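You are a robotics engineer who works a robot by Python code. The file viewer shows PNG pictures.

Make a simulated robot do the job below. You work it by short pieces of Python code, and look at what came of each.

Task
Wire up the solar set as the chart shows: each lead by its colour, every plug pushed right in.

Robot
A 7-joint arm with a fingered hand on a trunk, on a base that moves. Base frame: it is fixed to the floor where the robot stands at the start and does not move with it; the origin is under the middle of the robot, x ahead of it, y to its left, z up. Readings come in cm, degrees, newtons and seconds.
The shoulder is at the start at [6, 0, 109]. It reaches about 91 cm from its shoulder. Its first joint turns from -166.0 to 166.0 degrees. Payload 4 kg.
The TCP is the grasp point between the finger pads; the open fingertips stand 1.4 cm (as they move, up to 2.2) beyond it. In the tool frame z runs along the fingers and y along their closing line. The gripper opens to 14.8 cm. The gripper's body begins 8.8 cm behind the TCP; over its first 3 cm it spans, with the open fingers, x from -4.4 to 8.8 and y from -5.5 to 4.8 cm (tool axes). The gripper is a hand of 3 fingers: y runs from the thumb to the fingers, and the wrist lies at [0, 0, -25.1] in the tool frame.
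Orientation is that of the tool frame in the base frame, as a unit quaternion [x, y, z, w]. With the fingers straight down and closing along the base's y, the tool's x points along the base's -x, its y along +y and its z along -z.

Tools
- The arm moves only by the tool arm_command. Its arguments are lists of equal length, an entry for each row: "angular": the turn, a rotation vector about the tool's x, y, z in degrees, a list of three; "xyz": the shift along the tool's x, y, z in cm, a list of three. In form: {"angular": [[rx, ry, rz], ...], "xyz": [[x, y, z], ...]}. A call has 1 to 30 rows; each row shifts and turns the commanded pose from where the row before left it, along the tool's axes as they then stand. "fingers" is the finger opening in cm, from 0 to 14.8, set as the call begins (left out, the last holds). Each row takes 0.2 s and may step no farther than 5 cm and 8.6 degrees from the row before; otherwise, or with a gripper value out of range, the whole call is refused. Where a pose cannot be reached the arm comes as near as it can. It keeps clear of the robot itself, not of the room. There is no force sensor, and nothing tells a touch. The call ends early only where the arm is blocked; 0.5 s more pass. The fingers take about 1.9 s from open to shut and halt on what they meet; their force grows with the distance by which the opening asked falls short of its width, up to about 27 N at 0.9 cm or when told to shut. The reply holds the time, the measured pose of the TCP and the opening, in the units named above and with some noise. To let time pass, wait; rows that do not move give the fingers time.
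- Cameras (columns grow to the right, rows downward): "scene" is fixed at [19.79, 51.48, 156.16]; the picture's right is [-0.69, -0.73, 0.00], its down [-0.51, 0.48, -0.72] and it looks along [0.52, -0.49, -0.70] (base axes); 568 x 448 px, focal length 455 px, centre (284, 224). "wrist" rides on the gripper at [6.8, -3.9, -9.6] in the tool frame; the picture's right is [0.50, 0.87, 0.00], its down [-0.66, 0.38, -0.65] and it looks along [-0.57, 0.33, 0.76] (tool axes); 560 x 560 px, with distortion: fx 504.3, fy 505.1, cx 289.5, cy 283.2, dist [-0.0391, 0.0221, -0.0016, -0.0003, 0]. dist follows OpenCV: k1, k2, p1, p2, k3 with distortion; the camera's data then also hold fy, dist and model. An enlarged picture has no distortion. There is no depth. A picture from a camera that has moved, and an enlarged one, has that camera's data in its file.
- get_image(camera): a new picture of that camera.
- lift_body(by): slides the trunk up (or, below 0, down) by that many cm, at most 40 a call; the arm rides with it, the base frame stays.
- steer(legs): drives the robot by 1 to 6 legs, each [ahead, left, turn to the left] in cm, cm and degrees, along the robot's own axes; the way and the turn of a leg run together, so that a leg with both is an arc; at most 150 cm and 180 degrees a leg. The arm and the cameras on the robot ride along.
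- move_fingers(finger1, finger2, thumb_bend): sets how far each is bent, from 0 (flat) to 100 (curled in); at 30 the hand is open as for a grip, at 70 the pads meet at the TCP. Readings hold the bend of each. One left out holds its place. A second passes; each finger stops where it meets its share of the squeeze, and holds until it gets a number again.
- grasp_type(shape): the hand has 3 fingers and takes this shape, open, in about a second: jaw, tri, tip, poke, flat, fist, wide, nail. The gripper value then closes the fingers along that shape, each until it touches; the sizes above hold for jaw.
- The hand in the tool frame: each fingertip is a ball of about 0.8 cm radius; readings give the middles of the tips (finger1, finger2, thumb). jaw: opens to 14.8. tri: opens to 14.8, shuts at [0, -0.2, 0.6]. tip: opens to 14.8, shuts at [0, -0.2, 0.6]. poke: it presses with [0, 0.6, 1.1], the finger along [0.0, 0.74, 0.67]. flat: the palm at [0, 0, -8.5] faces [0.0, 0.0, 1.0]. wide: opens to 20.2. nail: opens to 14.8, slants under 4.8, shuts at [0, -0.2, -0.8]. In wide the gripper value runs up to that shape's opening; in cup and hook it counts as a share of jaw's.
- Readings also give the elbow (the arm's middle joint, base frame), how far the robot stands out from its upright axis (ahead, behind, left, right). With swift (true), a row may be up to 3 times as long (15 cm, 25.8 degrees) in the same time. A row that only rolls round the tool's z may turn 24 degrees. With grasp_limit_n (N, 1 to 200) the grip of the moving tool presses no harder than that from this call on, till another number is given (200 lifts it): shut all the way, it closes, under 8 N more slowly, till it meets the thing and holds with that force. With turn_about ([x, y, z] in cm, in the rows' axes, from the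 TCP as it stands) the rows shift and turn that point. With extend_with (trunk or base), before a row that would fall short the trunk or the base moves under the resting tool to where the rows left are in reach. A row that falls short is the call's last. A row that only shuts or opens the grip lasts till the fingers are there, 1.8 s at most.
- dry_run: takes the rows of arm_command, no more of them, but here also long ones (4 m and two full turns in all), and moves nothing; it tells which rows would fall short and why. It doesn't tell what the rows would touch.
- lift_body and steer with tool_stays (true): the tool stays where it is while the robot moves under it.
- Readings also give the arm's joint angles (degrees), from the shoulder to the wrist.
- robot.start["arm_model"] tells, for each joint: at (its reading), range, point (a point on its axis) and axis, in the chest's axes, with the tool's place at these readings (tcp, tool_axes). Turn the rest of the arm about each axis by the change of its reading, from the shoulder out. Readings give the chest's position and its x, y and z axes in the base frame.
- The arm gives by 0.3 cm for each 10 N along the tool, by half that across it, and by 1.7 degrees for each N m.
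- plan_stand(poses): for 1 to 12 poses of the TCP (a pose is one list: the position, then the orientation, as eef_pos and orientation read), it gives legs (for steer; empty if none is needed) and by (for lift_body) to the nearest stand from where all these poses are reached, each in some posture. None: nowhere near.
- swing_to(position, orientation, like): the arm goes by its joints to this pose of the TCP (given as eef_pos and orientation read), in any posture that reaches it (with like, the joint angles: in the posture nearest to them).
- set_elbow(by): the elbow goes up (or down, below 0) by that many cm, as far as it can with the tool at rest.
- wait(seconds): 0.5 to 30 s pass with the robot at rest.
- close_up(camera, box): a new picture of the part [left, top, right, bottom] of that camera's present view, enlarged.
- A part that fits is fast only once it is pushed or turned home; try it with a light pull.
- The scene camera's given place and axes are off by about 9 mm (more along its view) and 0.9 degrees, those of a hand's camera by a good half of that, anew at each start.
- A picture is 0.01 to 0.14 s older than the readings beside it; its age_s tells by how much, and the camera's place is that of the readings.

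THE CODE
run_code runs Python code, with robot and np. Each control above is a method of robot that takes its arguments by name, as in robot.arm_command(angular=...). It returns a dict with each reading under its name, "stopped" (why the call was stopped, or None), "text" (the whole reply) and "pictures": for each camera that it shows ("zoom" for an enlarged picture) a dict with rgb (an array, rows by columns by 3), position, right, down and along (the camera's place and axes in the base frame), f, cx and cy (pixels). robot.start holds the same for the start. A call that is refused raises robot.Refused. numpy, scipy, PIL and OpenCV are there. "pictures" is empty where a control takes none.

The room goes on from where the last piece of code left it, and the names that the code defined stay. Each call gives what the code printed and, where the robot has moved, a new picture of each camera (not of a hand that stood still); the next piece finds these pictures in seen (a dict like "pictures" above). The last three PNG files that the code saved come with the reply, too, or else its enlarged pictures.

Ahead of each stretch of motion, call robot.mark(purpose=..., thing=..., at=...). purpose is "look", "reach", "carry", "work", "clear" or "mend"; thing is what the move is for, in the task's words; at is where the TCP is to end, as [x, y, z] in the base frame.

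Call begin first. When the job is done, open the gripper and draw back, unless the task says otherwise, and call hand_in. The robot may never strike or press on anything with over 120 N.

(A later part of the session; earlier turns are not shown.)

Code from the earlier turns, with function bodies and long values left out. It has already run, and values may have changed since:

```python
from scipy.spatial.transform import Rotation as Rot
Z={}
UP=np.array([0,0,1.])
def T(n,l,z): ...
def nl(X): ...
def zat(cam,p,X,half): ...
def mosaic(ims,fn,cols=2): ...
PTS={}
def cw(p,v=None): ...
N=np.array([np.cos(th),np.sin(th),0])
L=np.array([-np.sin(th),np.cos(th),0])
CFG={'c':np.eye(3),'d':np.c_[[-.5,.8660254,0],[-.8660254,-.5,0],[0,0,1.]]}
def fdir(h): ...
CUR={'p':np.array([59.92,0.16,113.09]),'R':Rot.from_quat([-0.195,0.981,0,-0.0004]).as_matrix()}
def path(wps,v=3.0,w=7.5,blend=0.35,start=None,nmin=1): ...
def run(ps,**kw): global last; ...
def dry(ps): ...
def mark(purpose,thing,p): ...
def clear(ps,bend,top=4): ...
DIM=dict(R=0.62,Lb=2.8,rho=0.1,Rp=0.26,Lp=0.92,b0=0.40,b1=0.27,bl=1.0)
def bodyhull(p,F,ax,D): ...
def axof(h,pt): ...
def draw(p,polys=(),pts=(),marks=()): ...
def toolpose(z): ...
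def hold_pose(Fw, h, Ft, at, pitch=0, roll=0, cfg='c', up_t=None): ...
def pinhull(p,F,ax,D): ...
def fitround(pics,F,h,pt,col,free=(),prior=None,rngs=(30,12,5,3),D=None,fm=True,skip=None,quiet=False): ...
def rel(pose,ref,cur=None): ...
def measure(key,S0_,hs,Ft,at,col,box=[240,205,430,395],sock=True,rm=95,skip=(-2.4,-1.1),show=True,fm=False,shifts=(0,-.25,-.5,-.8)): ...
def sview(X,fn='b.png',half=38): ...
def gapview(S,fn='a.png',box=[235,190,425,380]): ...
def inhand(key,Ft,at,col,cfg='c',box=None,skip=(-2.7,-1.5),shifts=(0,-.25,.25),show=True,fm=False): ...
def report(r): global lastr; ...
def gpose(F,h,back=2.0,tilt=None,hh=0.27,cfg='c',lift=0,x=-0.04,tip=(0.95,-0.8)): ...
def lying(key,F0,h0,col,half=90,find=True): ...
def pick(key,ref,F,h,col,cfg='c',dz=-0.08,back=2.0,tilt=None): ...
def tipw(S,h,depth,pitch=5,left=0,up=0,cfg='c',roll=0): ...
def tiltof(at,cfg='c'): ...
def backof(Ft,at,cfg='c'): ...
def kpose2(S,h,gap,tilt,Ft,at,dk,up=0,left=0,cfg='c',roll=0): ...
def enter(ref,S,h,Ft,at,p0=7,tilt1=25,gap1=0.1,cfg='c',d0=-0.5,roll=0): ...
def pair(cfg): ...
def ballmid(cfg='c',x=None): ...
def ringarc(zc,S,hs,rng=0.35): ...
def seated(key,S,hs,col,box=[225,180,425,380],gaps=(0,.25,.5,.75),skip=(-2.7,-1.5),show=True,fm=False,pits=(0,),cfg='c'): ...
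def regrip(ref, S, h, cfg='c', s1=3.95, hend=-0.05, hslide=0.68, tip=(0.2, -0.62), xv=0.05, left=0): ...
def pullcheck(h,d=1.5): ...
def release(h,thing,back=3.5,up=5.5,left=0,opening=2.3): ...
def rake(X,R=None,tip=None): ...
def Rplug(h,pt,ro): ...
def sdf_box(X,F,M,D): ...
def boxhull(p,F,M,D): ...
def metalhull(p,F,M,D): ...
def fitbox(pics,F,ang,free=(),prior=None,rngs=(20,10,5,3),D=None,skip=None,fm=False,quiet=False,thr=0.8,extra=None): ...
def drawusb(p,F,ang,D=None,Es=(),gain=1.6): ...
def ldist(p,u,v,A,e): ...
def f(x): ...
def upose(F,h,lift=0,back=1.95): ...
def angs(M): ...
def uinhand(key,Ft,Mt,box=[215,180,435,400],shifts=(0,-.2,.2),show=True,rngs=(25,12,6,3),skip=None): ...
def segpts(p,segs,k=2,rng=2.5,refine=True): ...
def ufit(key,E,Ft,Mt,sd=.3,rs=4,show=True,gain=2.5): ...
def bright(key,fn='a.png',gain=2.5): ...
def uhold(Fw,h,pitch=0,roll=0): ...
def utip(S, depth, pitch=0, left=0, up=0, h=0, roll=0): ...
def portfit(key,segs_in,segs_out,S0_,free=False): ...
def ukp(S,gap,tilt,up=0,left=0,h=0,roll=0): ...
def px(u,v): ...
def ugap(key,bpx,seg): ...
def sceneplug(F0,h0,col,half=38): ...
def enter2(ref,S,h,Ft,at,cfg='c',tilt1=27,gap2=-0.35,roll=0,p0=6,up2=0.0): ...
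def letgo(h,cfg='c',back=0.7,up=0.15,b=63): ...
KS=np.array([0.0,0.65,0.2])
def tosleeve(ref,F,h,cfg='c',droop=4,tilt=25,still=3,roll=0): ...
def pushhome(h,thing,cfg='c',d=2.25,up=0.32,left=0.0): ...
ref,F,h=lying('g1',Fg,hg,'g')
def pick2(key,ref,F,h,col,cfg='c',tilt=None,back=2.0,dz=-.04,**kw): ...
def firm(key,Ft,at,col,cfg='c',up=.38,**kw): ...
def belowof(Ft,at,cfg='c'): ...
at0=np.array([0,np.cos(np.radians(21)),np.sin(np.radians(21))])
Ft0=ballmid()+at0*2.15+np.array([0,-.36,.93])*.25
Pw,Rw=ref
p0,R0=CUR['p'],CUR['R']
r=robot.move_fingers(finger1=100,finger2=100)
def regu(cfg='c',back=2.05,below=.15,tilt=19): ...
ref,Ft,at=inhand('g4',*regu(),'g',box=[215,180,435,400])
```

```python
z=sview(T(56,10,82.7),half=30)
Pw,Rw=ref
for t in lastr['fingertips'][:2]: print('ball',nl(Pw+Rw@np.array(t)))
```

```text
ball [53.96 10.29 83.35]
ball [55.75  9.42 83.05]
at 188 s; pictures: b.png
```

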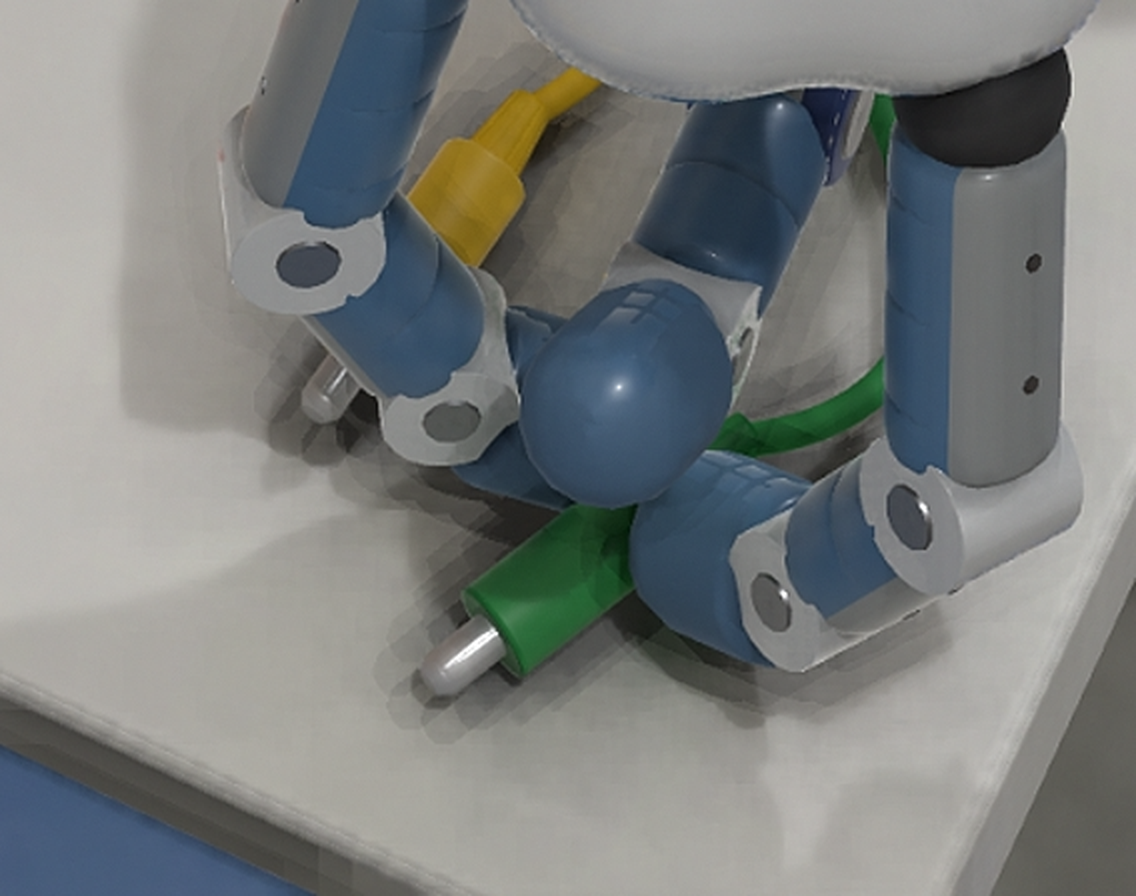

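```python
p0,R0=CUR['p'],CUR['R'];K=p0+R0@ballmid()
def yawed(a,shift=0):
    Q=Rot.from_rotvec(UP*np.radians(a)).as_matrix();return (K+Q@(p0-K)+shift,Q@R0)
sh=-N*.2+L*.3
mark('mend','green lead, straighten the free plug',yawed(30,sh)[0])
ps=[yawed(30*s,sh*s) for s in(.15,.38,.62,.85,1)];dry(ps)
r=run(ps)
p1,R1=CUR['p'],CUR['R'];Kp=K+sh;Fe=Kp+fdir(96)*2.65;Fe[2]=82.68
hov=gpose(Fe,96,lift=3.4)
mark('mend','green lead, regrip the free plug',hov[0])
ps=[(p1,R1),(p1+UP*.15,R1)]+path([(p1+UP*2.0,R1),hov],v=1.5,w=8,start=(p1+UP*.15,R1))
r=run(ps,fingers=2.3,grasp_limit_n=12)
r=robot.move_fingers(thumb_bend=100);report(r)
ref,F,h=lying('g5',Fe,96,'g')
z=sview(T(56,10,82.7),half=30)
```

```text
5 rows every row is in reach
fingertips at the last pose, as now bent (base frame): [[46.5, 28.8, 83.4], [48.2, 29.6, 83.1], [46.2, 29.8, 87.7]]
t 189.8 stop None tcp [54.49 10.07 83.1 ] err [ 0.04 -0.15  0.06] rot [ 0.2  -0.33 -0.07] bend [72.0, 73.0, 100.0] tips [[0.67, 0.5, -0.21], [-1.11, -0.47, -0.29], [-0.05, 2.85, -4.01]] q [-31.4, 34.9, 3.5, 121.2, 40.7, 29.9, -125.5]
t 192.1 stop None tcp [54.71 10.14 85.29] err [ 0.08 -0.14  0.03] rot [-0.11  0.15 -0.  ] bend [69.0, 69.0, 57.0] tips [[1.66, 1.04, -0.81], [-1.67, 0.89, -0.74], [0.01, -1.94, -0.84]] q [-32.3, 27.7, 4.6, 129.6, 54.0, 19.4, -109.3]
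t 193.3 stop None tcp [54.71 10.13 85.28] err [ 0.08 -0.15  0.02] rot [-0.13  0.04 -0.02] bend [69.0, 69.0, 89.0] tips [[1.66, 1.04, -0.81], [-1.67, 0.89, -0.74], [-0.02, 0.85, -1.95]] q [-32.3, 27.7, 4.6, 129.5, 53.9, 19.4, -109.4]
F [54.12 12.67 82.57] h,pitch [100.21   1.95] {} n [266] med 0.22 sd [0.   0.   0.   0.11 0.17]
at 193 s; pictures: scene, wrist, a.png, b.png
```

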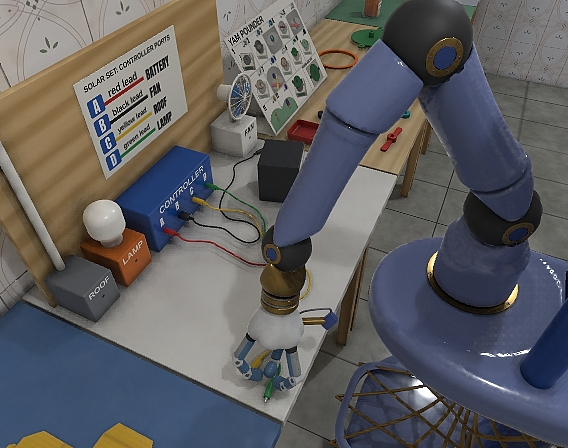

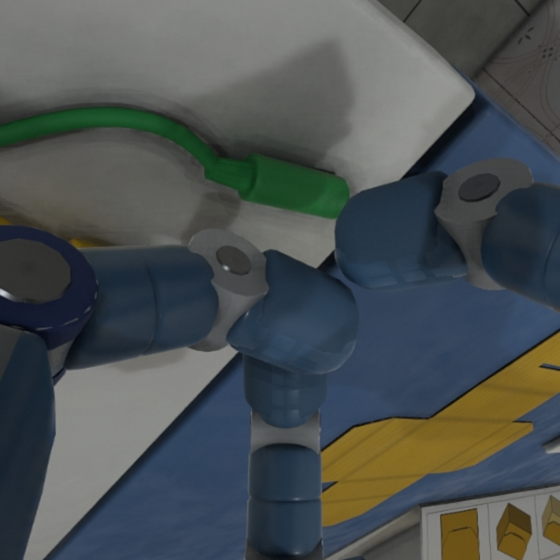

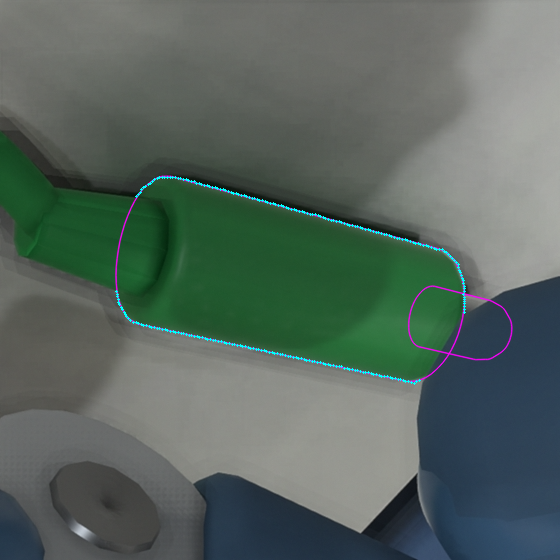

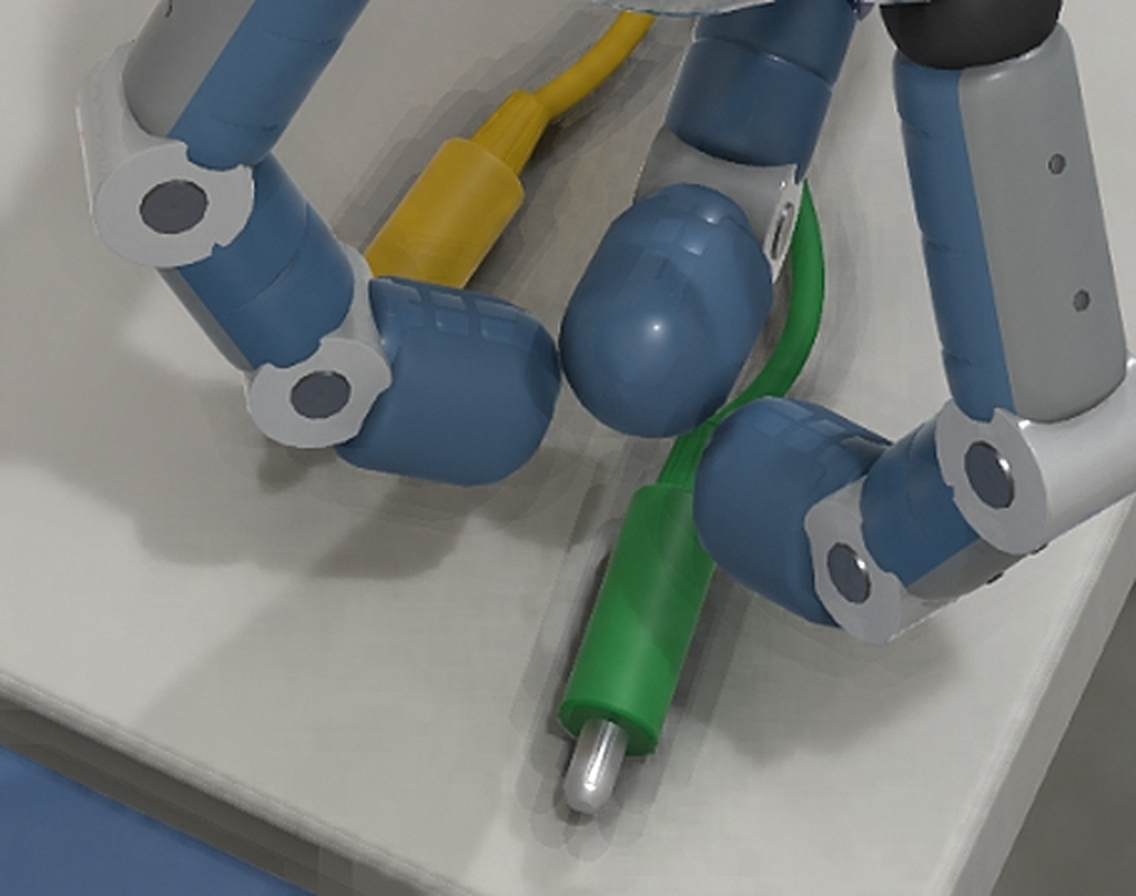

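```python
def midlook(key,ref,F,h,col,cfg='c',tilt=None,back=2.0,lift=1.25,half=100):
    r=run(path([rel(gpose(F,h,lift=lift,cfg=cfg,tilt=tilt,back=back),ref)],v=1.0,w=4),grasp_limit_n=8)
    z0=cw(robot.get_image(camera='wrist')['pictures']['wrist'])
    Z[key]=zat('wrist',z0,F-fdir(h)*1.3,half);p=cw(Z[key]);ref=toolpose(Z[key])
    F2,h2,pt,D,Es=fitround([p],F,h,1.5,col,rngs=(30,15,6,3),prior=lambda x:[(x[2]-F[2])/.15,(x[4]-1.5)/1.0])
    mosaic([draw(p,[bodyhull(p,F2,axof(h2,pt),DIM),pinhull(p,F2,axof(h2,pt),DIM)],Es)],'a.png',1)
    print('tool',nl(ref[0]),'cmd',nl(CUR['p']),'-> grasp cmd',nl(rel(gpose(F2,h2,cfg=cfg,tilt=tilt,back=back),ref)[0]));return ref,F2,h2
mark('reach','green lead, free plug',gpose(F,h)[0])
ref,F,h=midlook('g6',ref,F+UP*.08,h,'g')
```

```text
t 194.4 stop None tcp [54.64 10.18 82.97] err [ 0.07 -0.01 -0.18] rot [ 0.02  0.07 -0.33] bend [69.0, 69.0, 99.0] tips [[1.66, 1.04, -0.81], [-1.67, 0.89, -0.74], [0.07, 2.54, -3.95]] q [-27.6, 31.9, 9.1, 128.9, 56.3, 17.1, -117.4]
F [54.18 12.82 82.67] h,pitch [98.71 -0.22] {} n [187] med 0.19 sd [0.01 0.01 0.02 0.38 0.45]
tool [54.51 10.31 83.14] cmd [54.57 10.19 83.15] -> grasp cmd [54.6  10.14 81.85]
at 194 s; pictures: scene, wrist, a.png
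```

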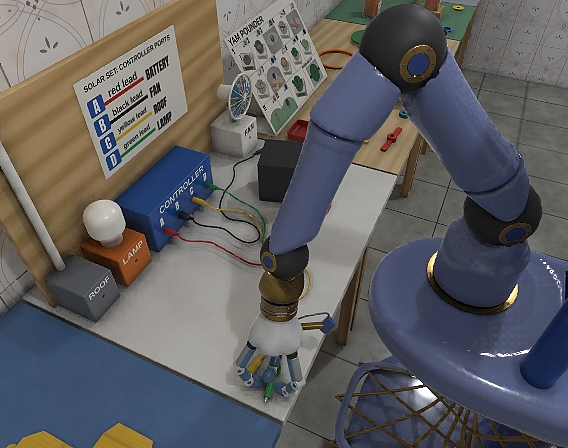

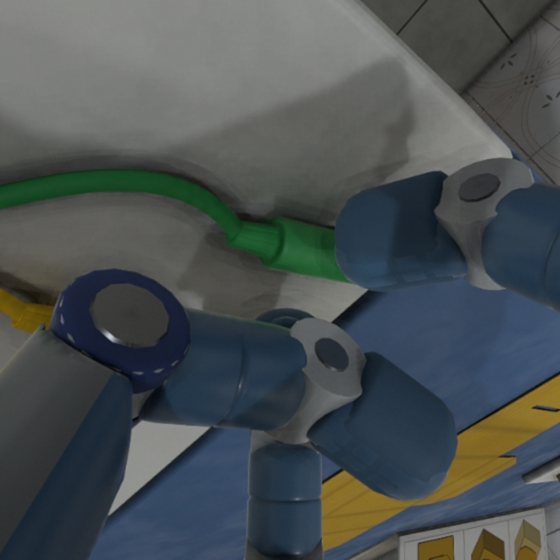

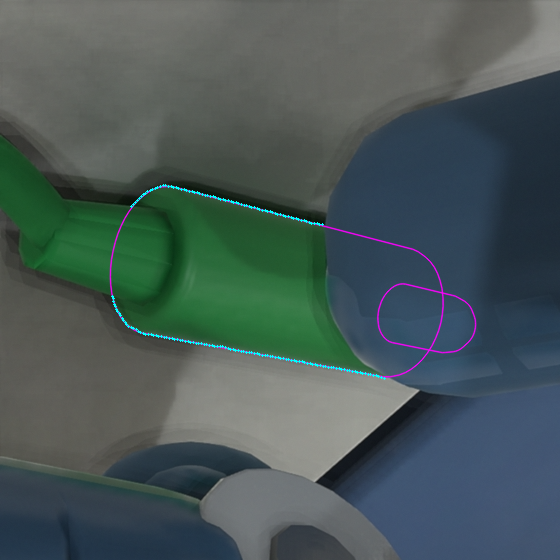

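```python
h=99.6;g=gpose(F+UP*.05,h);Ft=g[1].T@(F-g[0]);at=g[1].T@fdir(h)
r=run(path([rel(g,ref)],v=0.8,w=4),grasp_limit_n=8)
r=robot.move_fingers(finger1=100,finger2=100);report(r)
ref,Ft,at=inhand('g7',Ft-at*.1,at,'g')
```

```text
t 195.3 stop None tcp [54.81  9.93 81.87] err [ 0.17 -0.21 -0.03] rot [ 0.03 -0.05 -0.06] bend [69.0, 69.0, 100.0] tips [[1.66, 1.04, -0.81], [-1.67, 0.89, -0.74], [0.03, 2.66, -4.22]] q [-27.9, 34.1, 8.8, 128.4, 59.8, 15.9, -121.4]
t 196.5 stop None tcp [54.79  9.92 81.86] err [ 0.15 -0.23 -0.04] rot [ 0.03 -0.05 -0.06] bend [72.0, 72.0, 100.0] tips [[1.27, 0.72, -0.99], [-1.2, 0.6, -1.07], [0.01, 2.72, -4.3]] q [-28.0, 34.1, 8.8, 128.4, 59.8, 15.8, -121.3]
inliers 107 of 129 F [54.58 12.65 82.72] h 94.8 pitch 1.9 in hand [-0.24  2.65  0.1 ] [-0.09  0.94  0.32] tilt 18.9 below 0.43 back 2.26
at 196 s; pictures: scene, wrist, a.png
```

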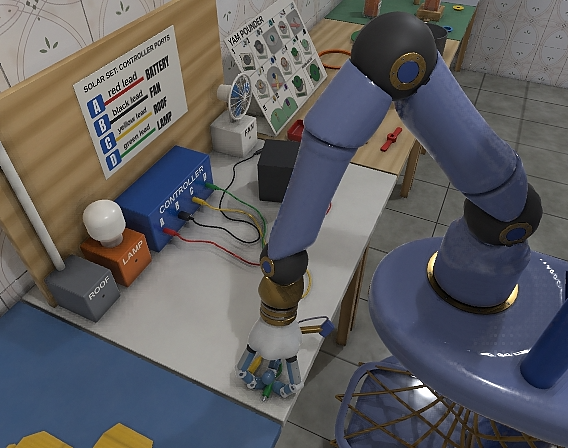

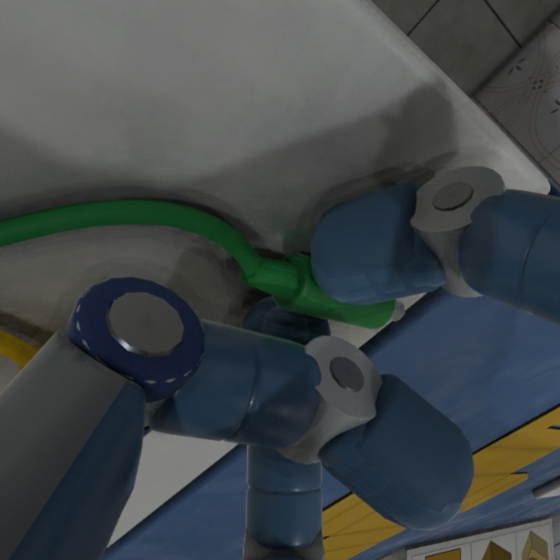

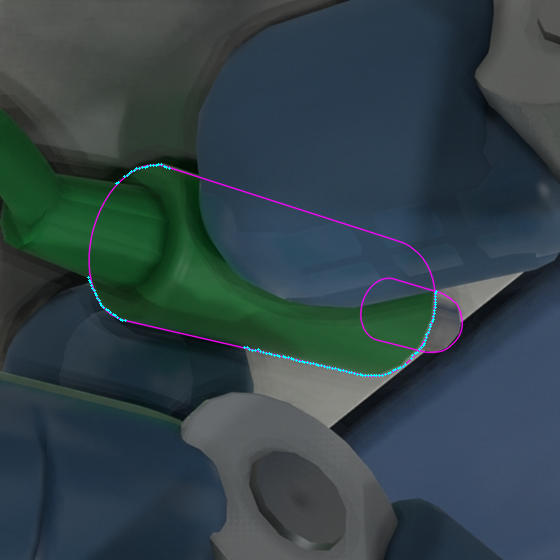

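```python
ref,Ft,at=firm('g8',Ft,at,'g',up=0.1,box=[215,185,435,405])
```

```text
t 197.0 stop None tcp [54.69  9.98 81.94] err [ 0.04 -0.16 -0.06] rot [ 0.03 -0.05 -0.06] bend [72.0, 72.0, 100.0] tips [[1.27, 0.72, -0.99], [-1.2, 0.6, -1.07], [0.03, 2.88, -4.06]] q [-28.1, 34.0, 8.6, 128.4, 59.6, 16.0, -121.1]
t 198.3 stop None tcp [54.7  10.03 82.2 ] err [ 0.05 -0.11  0.2 ] rot [-0.13 -0.26 -0.13] bend [72.0, 72.0, 100.0] tips [[1.18, 0.53, -0.54], [-1.05, 0.57, -0.66], [-0.06, 2.85, -4.04]] q [-28.3, 33.4, 8.5, 128.6, 59.4, 16.1, -120.8]
inliers 113 of 129 F [54.51 12.57 82.84] h 95.9 pitch 2.9 in hand [-0.22  2.52  0.42] [-0.07  0.95  0.31] tilt 17.9 below 0.36 back 2.20
at 198 s; pictures: scene, wrist, a.png
```

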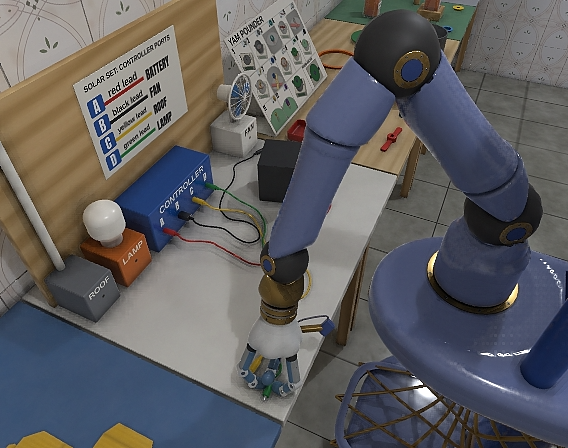

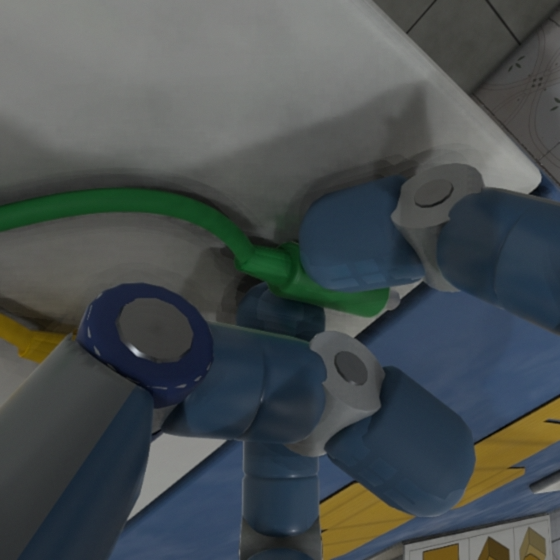

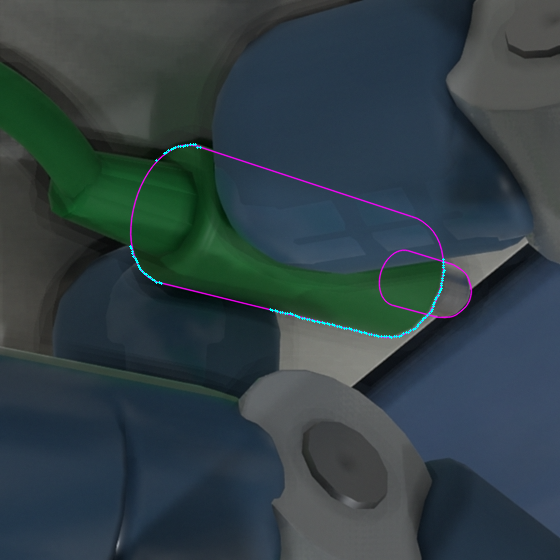

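```python
S=PTS['lamp'];mark('carry','green lead, free plug to the LAMP',S-N*4)
p0,R0=CUR['p'],CUR['R'];B0=ballmid()
r=run([(p0+UP*d,R0) for d in(0.3,0.9,1.7,2.5)])
ref,Ft,at=inhand('g9',Ft+ballmid()-B0,at,'g',box=[215,180,435,400])
g1=tipw(S,0,-0.8,4)
wps=[(CUR['p']+UP*2.5+N*2,CUR['R']),hold_pose(T(67,9,89),60,Ft,at,4),hold_pose(T(80,2,88),12,Ft,at,4),tipw(S,0,-3,4,up=.2),g1]
ps=path(wps,v=3.0,w=7.5);dry(ps);clear(ps,['n','n',100],5)
```

```text
t 199.4 stop None tcp [54.6  10.03 84.52] err [-0.04 -0.11  0.02] rot [ 0.03 -0.07  0.04] bend [72.0, 72.0, 100.0] tips [[1.16, 0.42, -0.62], [-1.04, 0.42, -0.5], [-0.06, 2.85, -4.04]] q [-31.8, 29.3, 4.5, 129.0, 54.8, 20.0, -114.6]
inliers 115 of 133 F [54.35 12.52 85.18] h 96.1 pitch 7.0 in hand [-0.2   2.48  0.32] [-0.06  0.97  0.24] tilt 13.9 below 0.36 back 2.22
18 rows every row is in reach
fingertips at the last pose, as now bent (base frame): [[80.8, 32.3, 86.8], [81.8, 30.2, 86.7], [82.4, 31.7, 90.9]]
[('lamp', (1.71, 'f2')), ('ctrl', (2.58, 'f2')), ('bulb', (2.71, 'f2')), ('roof', (2.74, 'f1')), ('table', (2.98, 'f1'))]
at 199 s; pictures: scene, wrist, a.png
```

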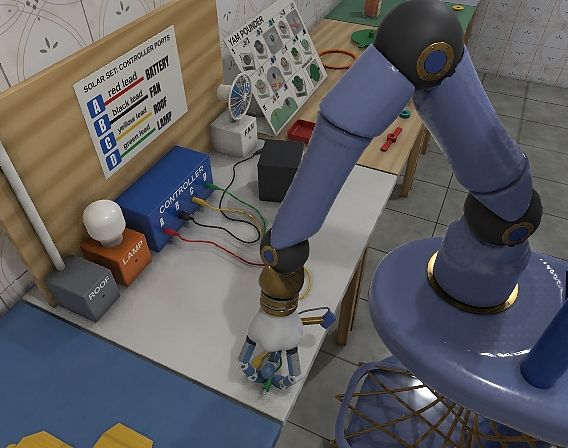

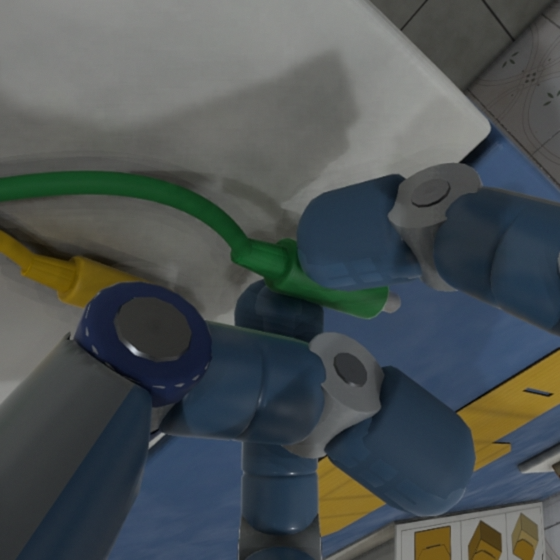

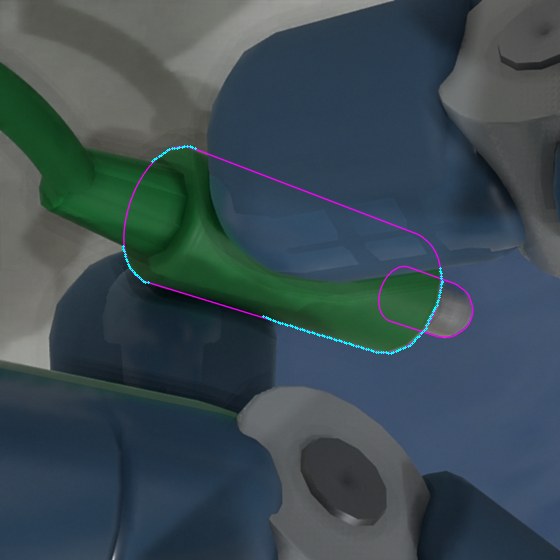

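```python
mark('carry','green lead, free plug to the LAMP',g1[0])
r=run(ps)
ref,Ft,at,Sm=measure('g10',S,0,Ft,at,'g',box=[230,190,430,390],skip=(-2.7,-1.5),shifts=(0,-.2,.2))
```

```text
t 203.5 stop None tcp [86.88 -0.23 86.1 ] err [ 0.08 -0.02 -0.02] rot [-0.1  -0.36  0.09] bend [72.0, 72.0, 100.0] tips [[1.16, 0.42, -0.62], [-1.04, 0.42, -0.5], [-0.06, 2.85, -4.04]] q [-45.5, 56.9, -42.7, 82.7, 46.9, 39.4, -13.2]
inliers 99 of 131 F [89.29 -0.29 86.69] h -0.7 pitch 5.5
in tool [-0.19  2.47  0.24] [-0.08  0.97  0.22]
ring 0.3268 0.0029 socket [90.9  -0.32 86.78]
tip depth -0.71 left 0.02 up -0.04 | front gap 1.61
at 203 s; pictures: scene, wrist, a.png
```

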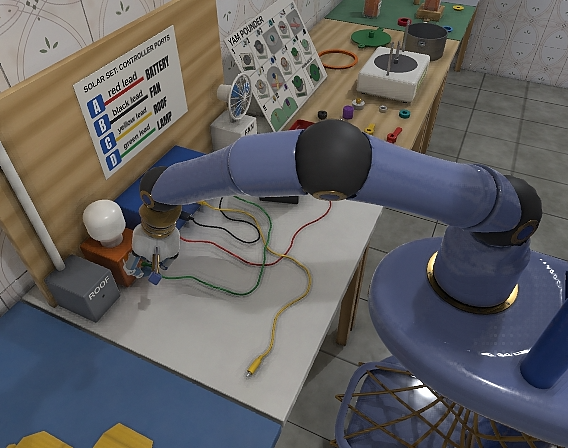

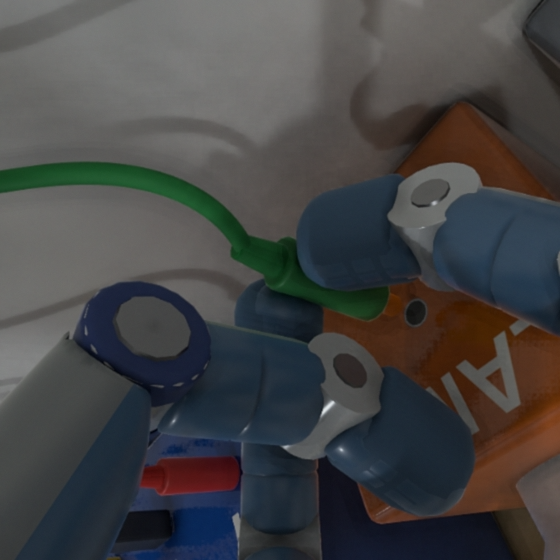

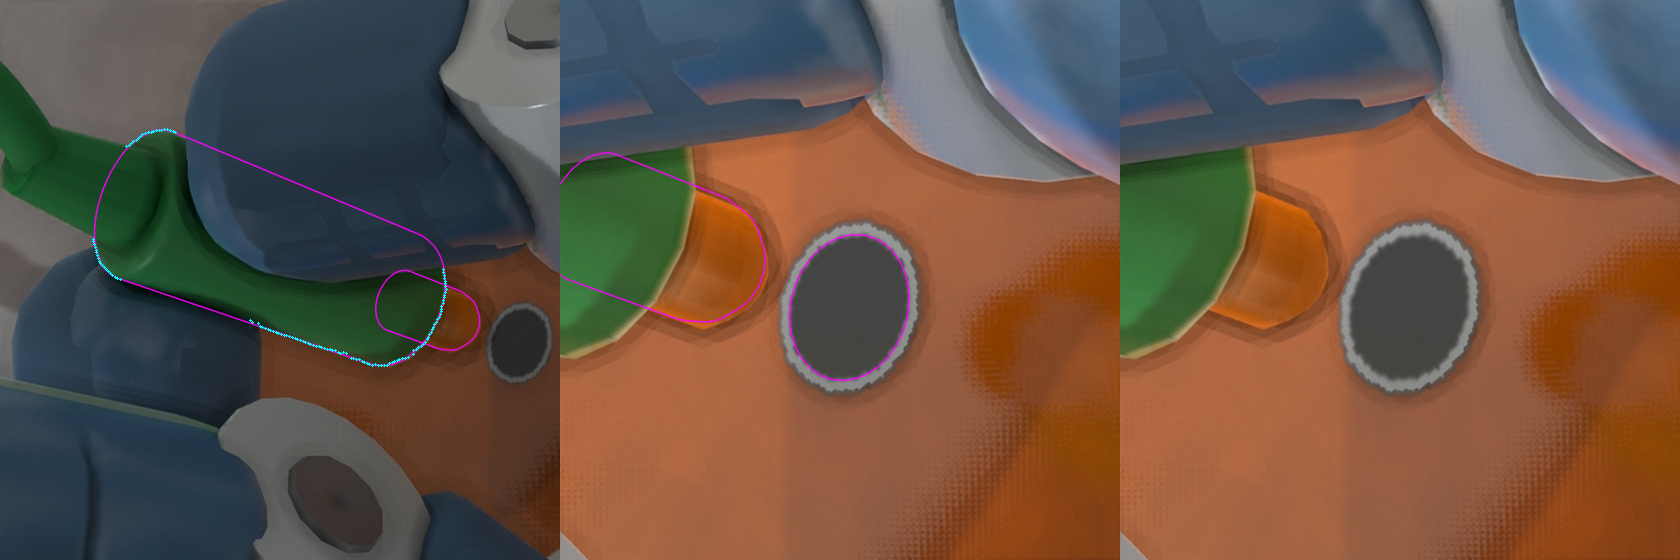

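```python
ps=enter2(ref,Sm,0,Ft,at,gap2=-0.45)
mark('work','green lead, free plug into the LAMP',ps[-1][0])
r=run(ps)
ref,Ft,at=seated('g11',Sm,0,'g',box=[205,175,415,385],pits=(-6,-2,2,6),gaps=(0.2,.45,.7))
Pw,Rw=ref
for t in lastr['fingertips'][:2]: print('ball rel port',nl(Pw+Rw@np.array(t)-Sm))
z=sview(Sm-N*2,half=25)
```

```text
dk 2.18 t0 18.7
t 206.0 stop None tcp [88.81 -0.31 86.44] err [-0.09 -0.03  0.06] rot [-0.16  0.08 -0.07] bend [72.0, 73.0, 100.0] tips [[1.14, 0.16, -0.73], [-1.08, 0.05, -0.59], [-0.06, 2.85, -4.04]] q [-46.2, 55.6, -41.1, 87.0, 51.1, 27.6, -18.4]
inl 104 of 108 h -2.1 pitch -3.7 gap 0.42 left -0.04 up -0.30 | ring gap 1.20 (arc 10) | tilt 30.5 below 0.34 back 2.03
ball rel port [-2.49  1.22  0.24]
ball rel port [-2.35 -0.99  0.11]
at 206 s; pictures: scene, wrist, a.png, b.png
```

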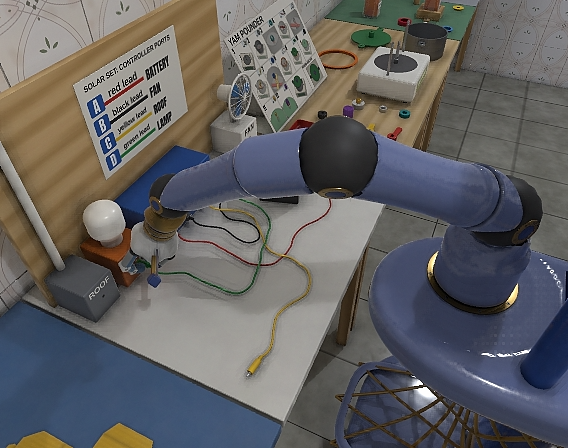

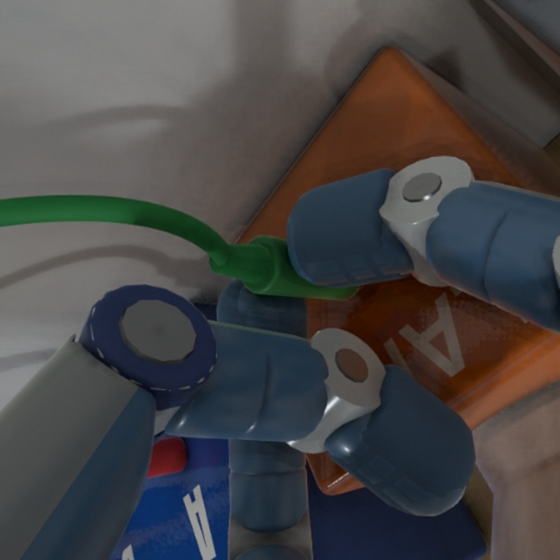

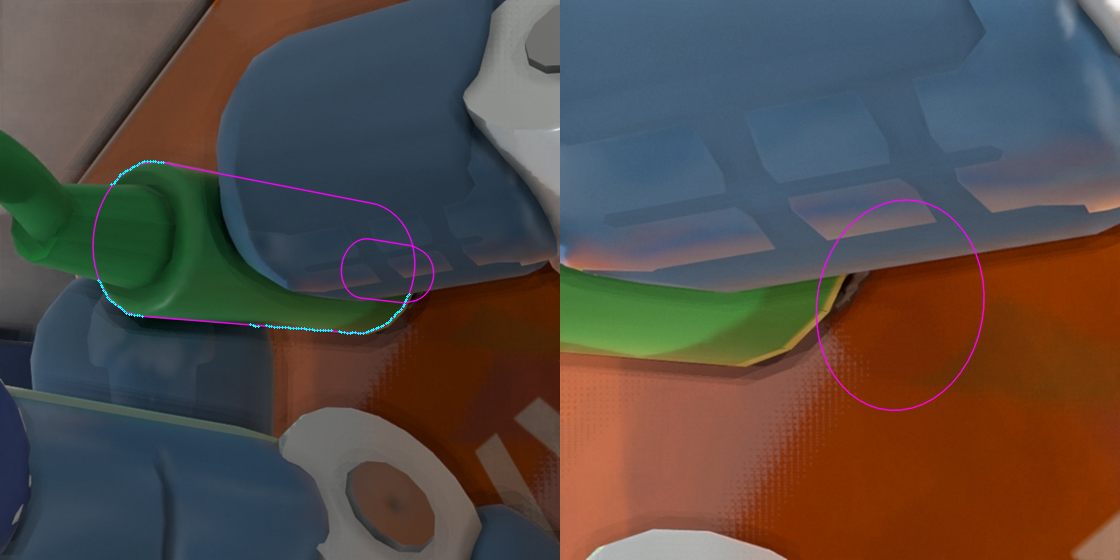

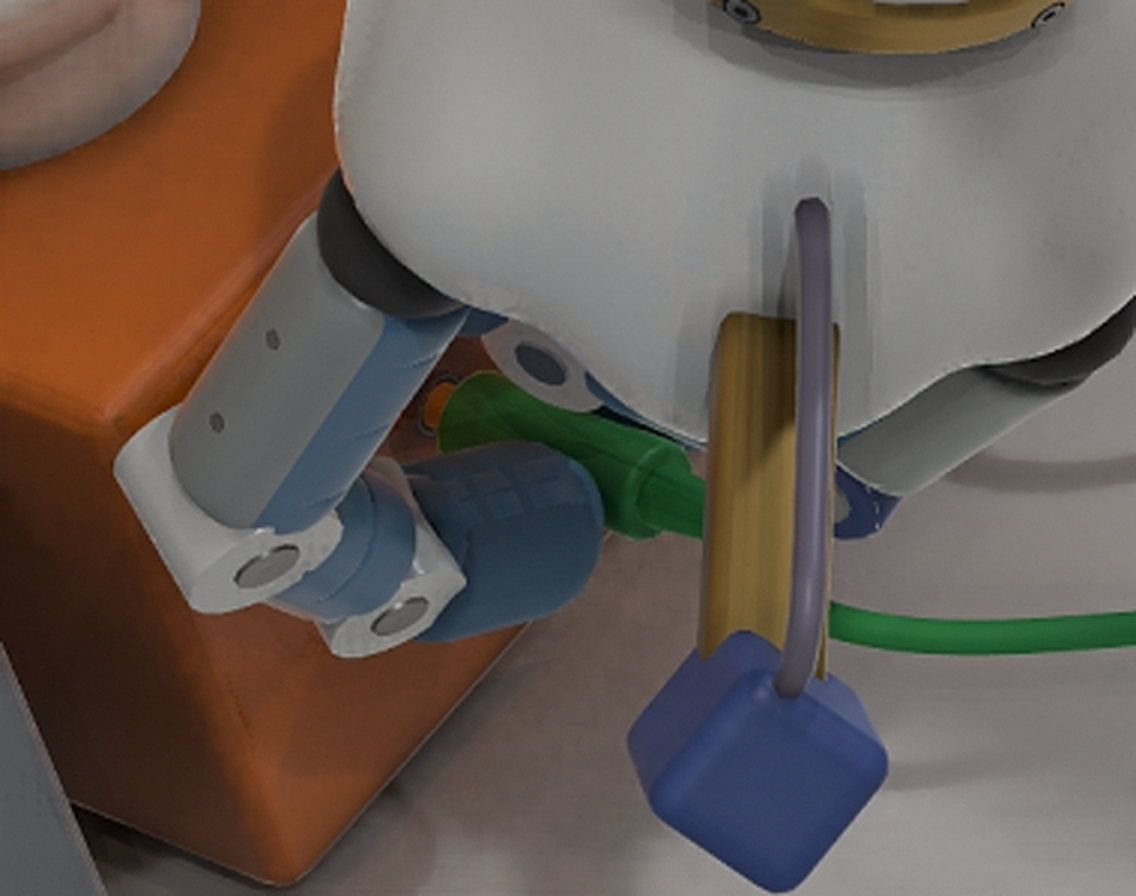

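```python
r=letgo(0,back=0.5,up=0.05)
ref,Ft,at=seated('g12',Sm,0,'g',box=[205,170,415,380],pits=(-3,2,7),gaps=(0.3,.5),skip=None,fm=False)
Pw,Rw=ref
for t in lastr['fingertips'][:2]: print('ball rel port',nl(Pw+Rw@np.array(t)-Sm))
```

```text
t 206.8 stop None tcp [88.57 -0.23 86.63] err [0.18 0.05 0.2 ] rot [-0.2  -0.09  0.02] bend [72.0, 72.0, 100.0] tips [[1.22, 0.27, -0.63], [-1.17, 0.21, -0.46], [-0.04, 2.66, -3.94]] q [-46.5, 55.0, -41.0, 87.9, 51.1, 27.1, -18.6]
t 208.1 stop None tcp [88.53 -0.21 86.63] err [0.13 0.07 0.2 ] rot [-0.2  -0.09  0.02] bend [69.0, 68.0, 100.0] tips [[1.27, 0.76, 0.03], [-1.3, 0.8, 0.02], [0.02, 2.77, -3.95]] q [-46.6, 55.0, -41.0, 87.9, 51.1, 27.1, -18.6]
inl 193 of 204 h -1.3 pitch -2.0 gap 0.42 left 0.03 up -0.19 | ring gap 0.52 (arc 25) | tilt 28.8 below 0.20 back 1.34
ball rel port [-1.87  1.45  0.02]
ball rel port [-1.64 -1.11  0.1 ]
at 208 s; pictures: scene, wrist, a.png
```

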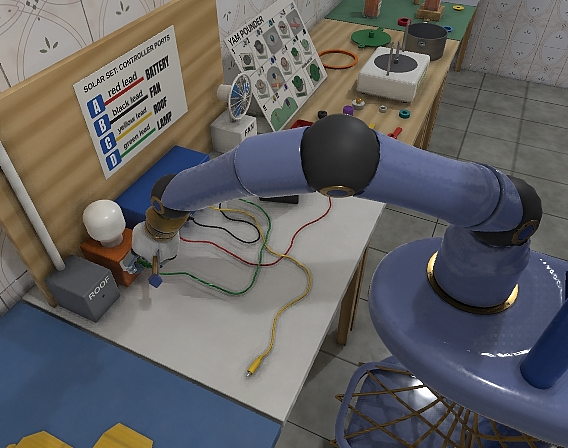

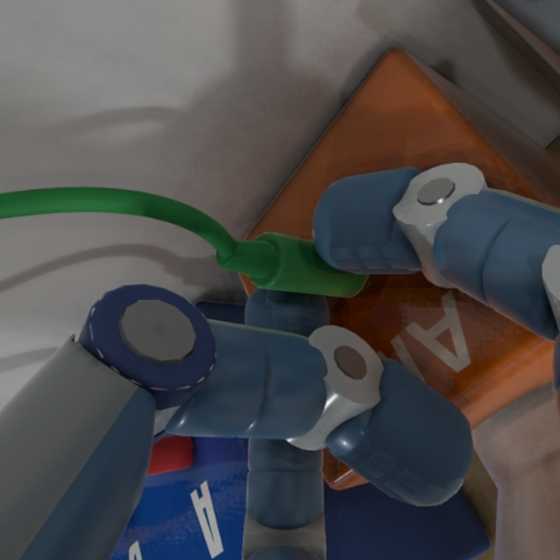

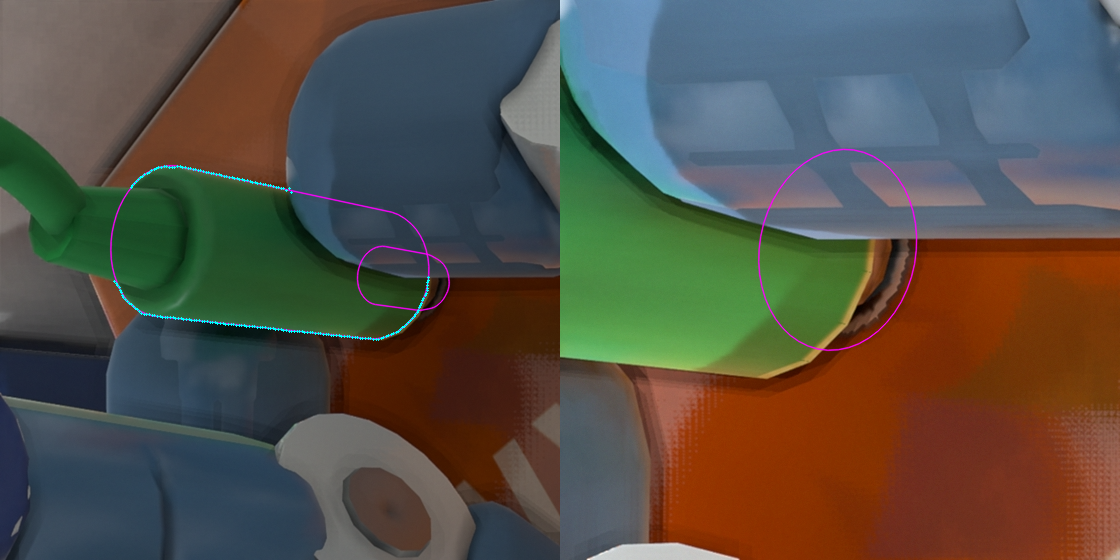

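```python
F=ref[0]+ref[1]@Ft
ps=tosleeve(ref,F,0);mark('reach','green lead, sleeve of the lamp plug',ps[-1][0]);r=run(ps)
ref,Ft,at=seated('g13',Sm,0,'g',box=[250,185,450,385],pits=(2,6),gaps=(0.3,.5),skip=None,fm=False)
print('sleeve in tool',Ft-at*3.4)
```

```text
sleeve pose [86.41 -0.29 86.22] from [88.44 -0.2  86.52]
t 209.9 stop None tcp [86.43 -0.63 86.15] err [ 0.06 -0.26  0.02] rot [ 0.02  0.07 -0.02] bend [63.0, 63.0, 100.0] tips [[1.79, 0.93, 0.54], [-1.84, 1.04, 0.61], [0.08, 2.81, -3.84]] q [-49.0, 54.2, -42.4, 91.1, 51.3, 27.9, -14.0]
inl 256 of 271 h -1.2 pitch -1.2 gap 0.38 left -0.07 up -0.07 | ring gap 0.55 (arc 32) | tilt 26.1 below -0.62 back 2.98
sleeve in tool [ 0.08  0.88 -0.17]
at 210 s; pictures: scene, wrist, a.png
```

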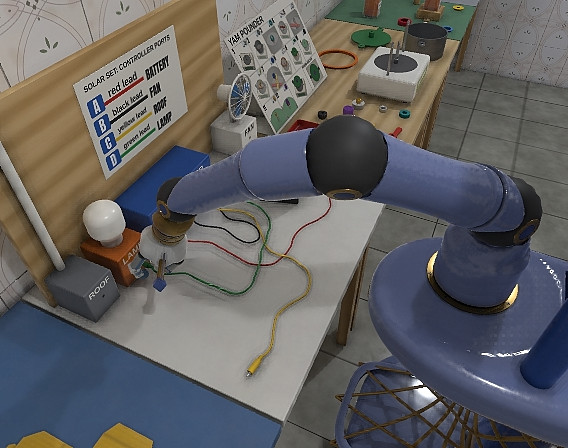

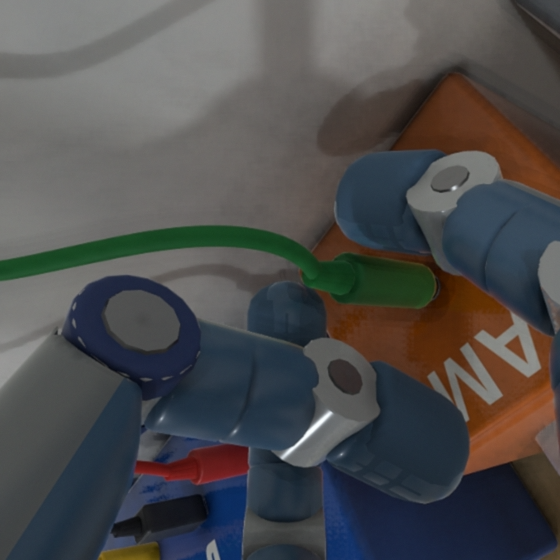

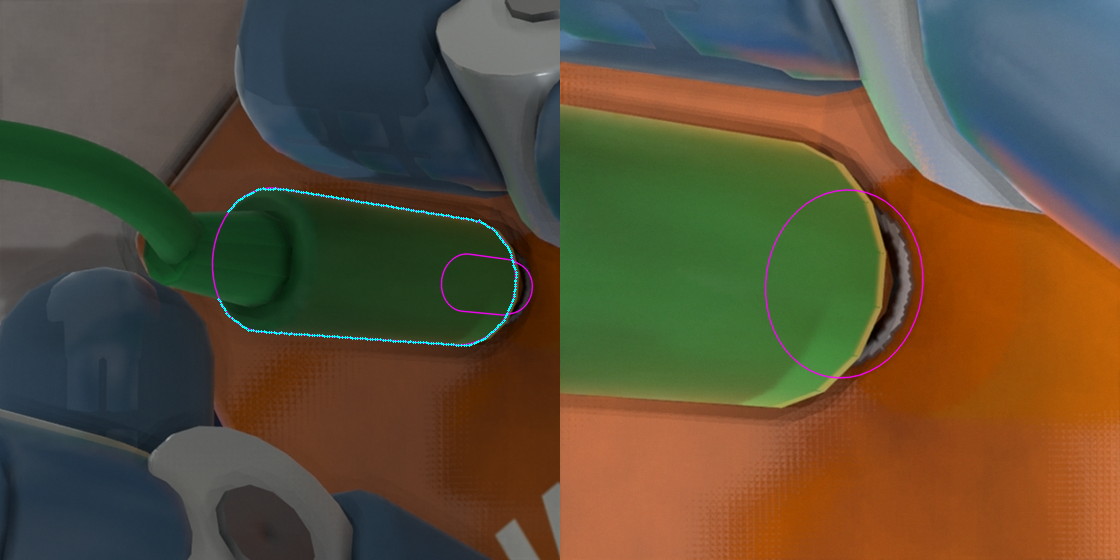

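```python
def trim(Ft,at,cfg='c',k=1.0):
    d=CUR['R']@(Ft-at*3.4-CFG[cfg]@KS)*k;print('trim',nl(d));return run([(CUR['p']+d,CUR['R'])])
r=trim(Ft,at)
r=pushhome(0,'green lead, plug home in the LAMP',up=-0.03,d=2.25)
z=gapview(Sm);Pw,Rw=toolpose(z)
for t in lastr['fingertips'][:2]: print('ball rel port',nl(Pw+Rw@np.array(t)-Sm))
z=sview(Sm-N*2,half=25)
```

```text
trim [0.05 0.08 0.43]
t 210.4 stop None tcp [86.57 -0.42 86.52] err [ 0.14 -0.13 -0.04] rot [-0.1   0.02  0.11] bend [63.0, 63.0, 100.0] tips [[1.79, 0.93, 0.54], [-1.84, 1.04, 0.61], [0.08, 2.81, -3.84]] q [-49.2, 54.0, -42.9, 90.8, 50.8, 28.5, -13.5]
t 211.7 stop None tcp [86.66 -0.34 86.67] err [ 0.24 -0.05  0.11] rot [-0.1   0.02  0.11] bend [71.0, 70.0, 100.0] tips [[0.9, 0.42, 0.05], [-1.01, 0.37, 0.22], [-0.05, 2.68, -4.0]] q [-49.2, 54.1, -43.0, 90.6, 50.8, 28.7, -13.4]
t 213.2 stop None tcp [88.23 -0.32 86.55] err [-0.45 -0.03  0.02] rot [0.07 0.4  0.06] bend [73.0, 72.0, 100.0] tips [[0.89, -0.36, -0.07], [-1.05, -0.42, -0.13], [0.0, 2.88, -4.25]] q [-47.3, 56.6, -43.2, 85.5, 49.8, 31.6, -11.7]
ball rel port [-3.11  0.95 -0.35]
ball rel port [-3.18 -0.99 -0.32]
at 213 s; pictures: scene, wrist, a.png, b.png
```

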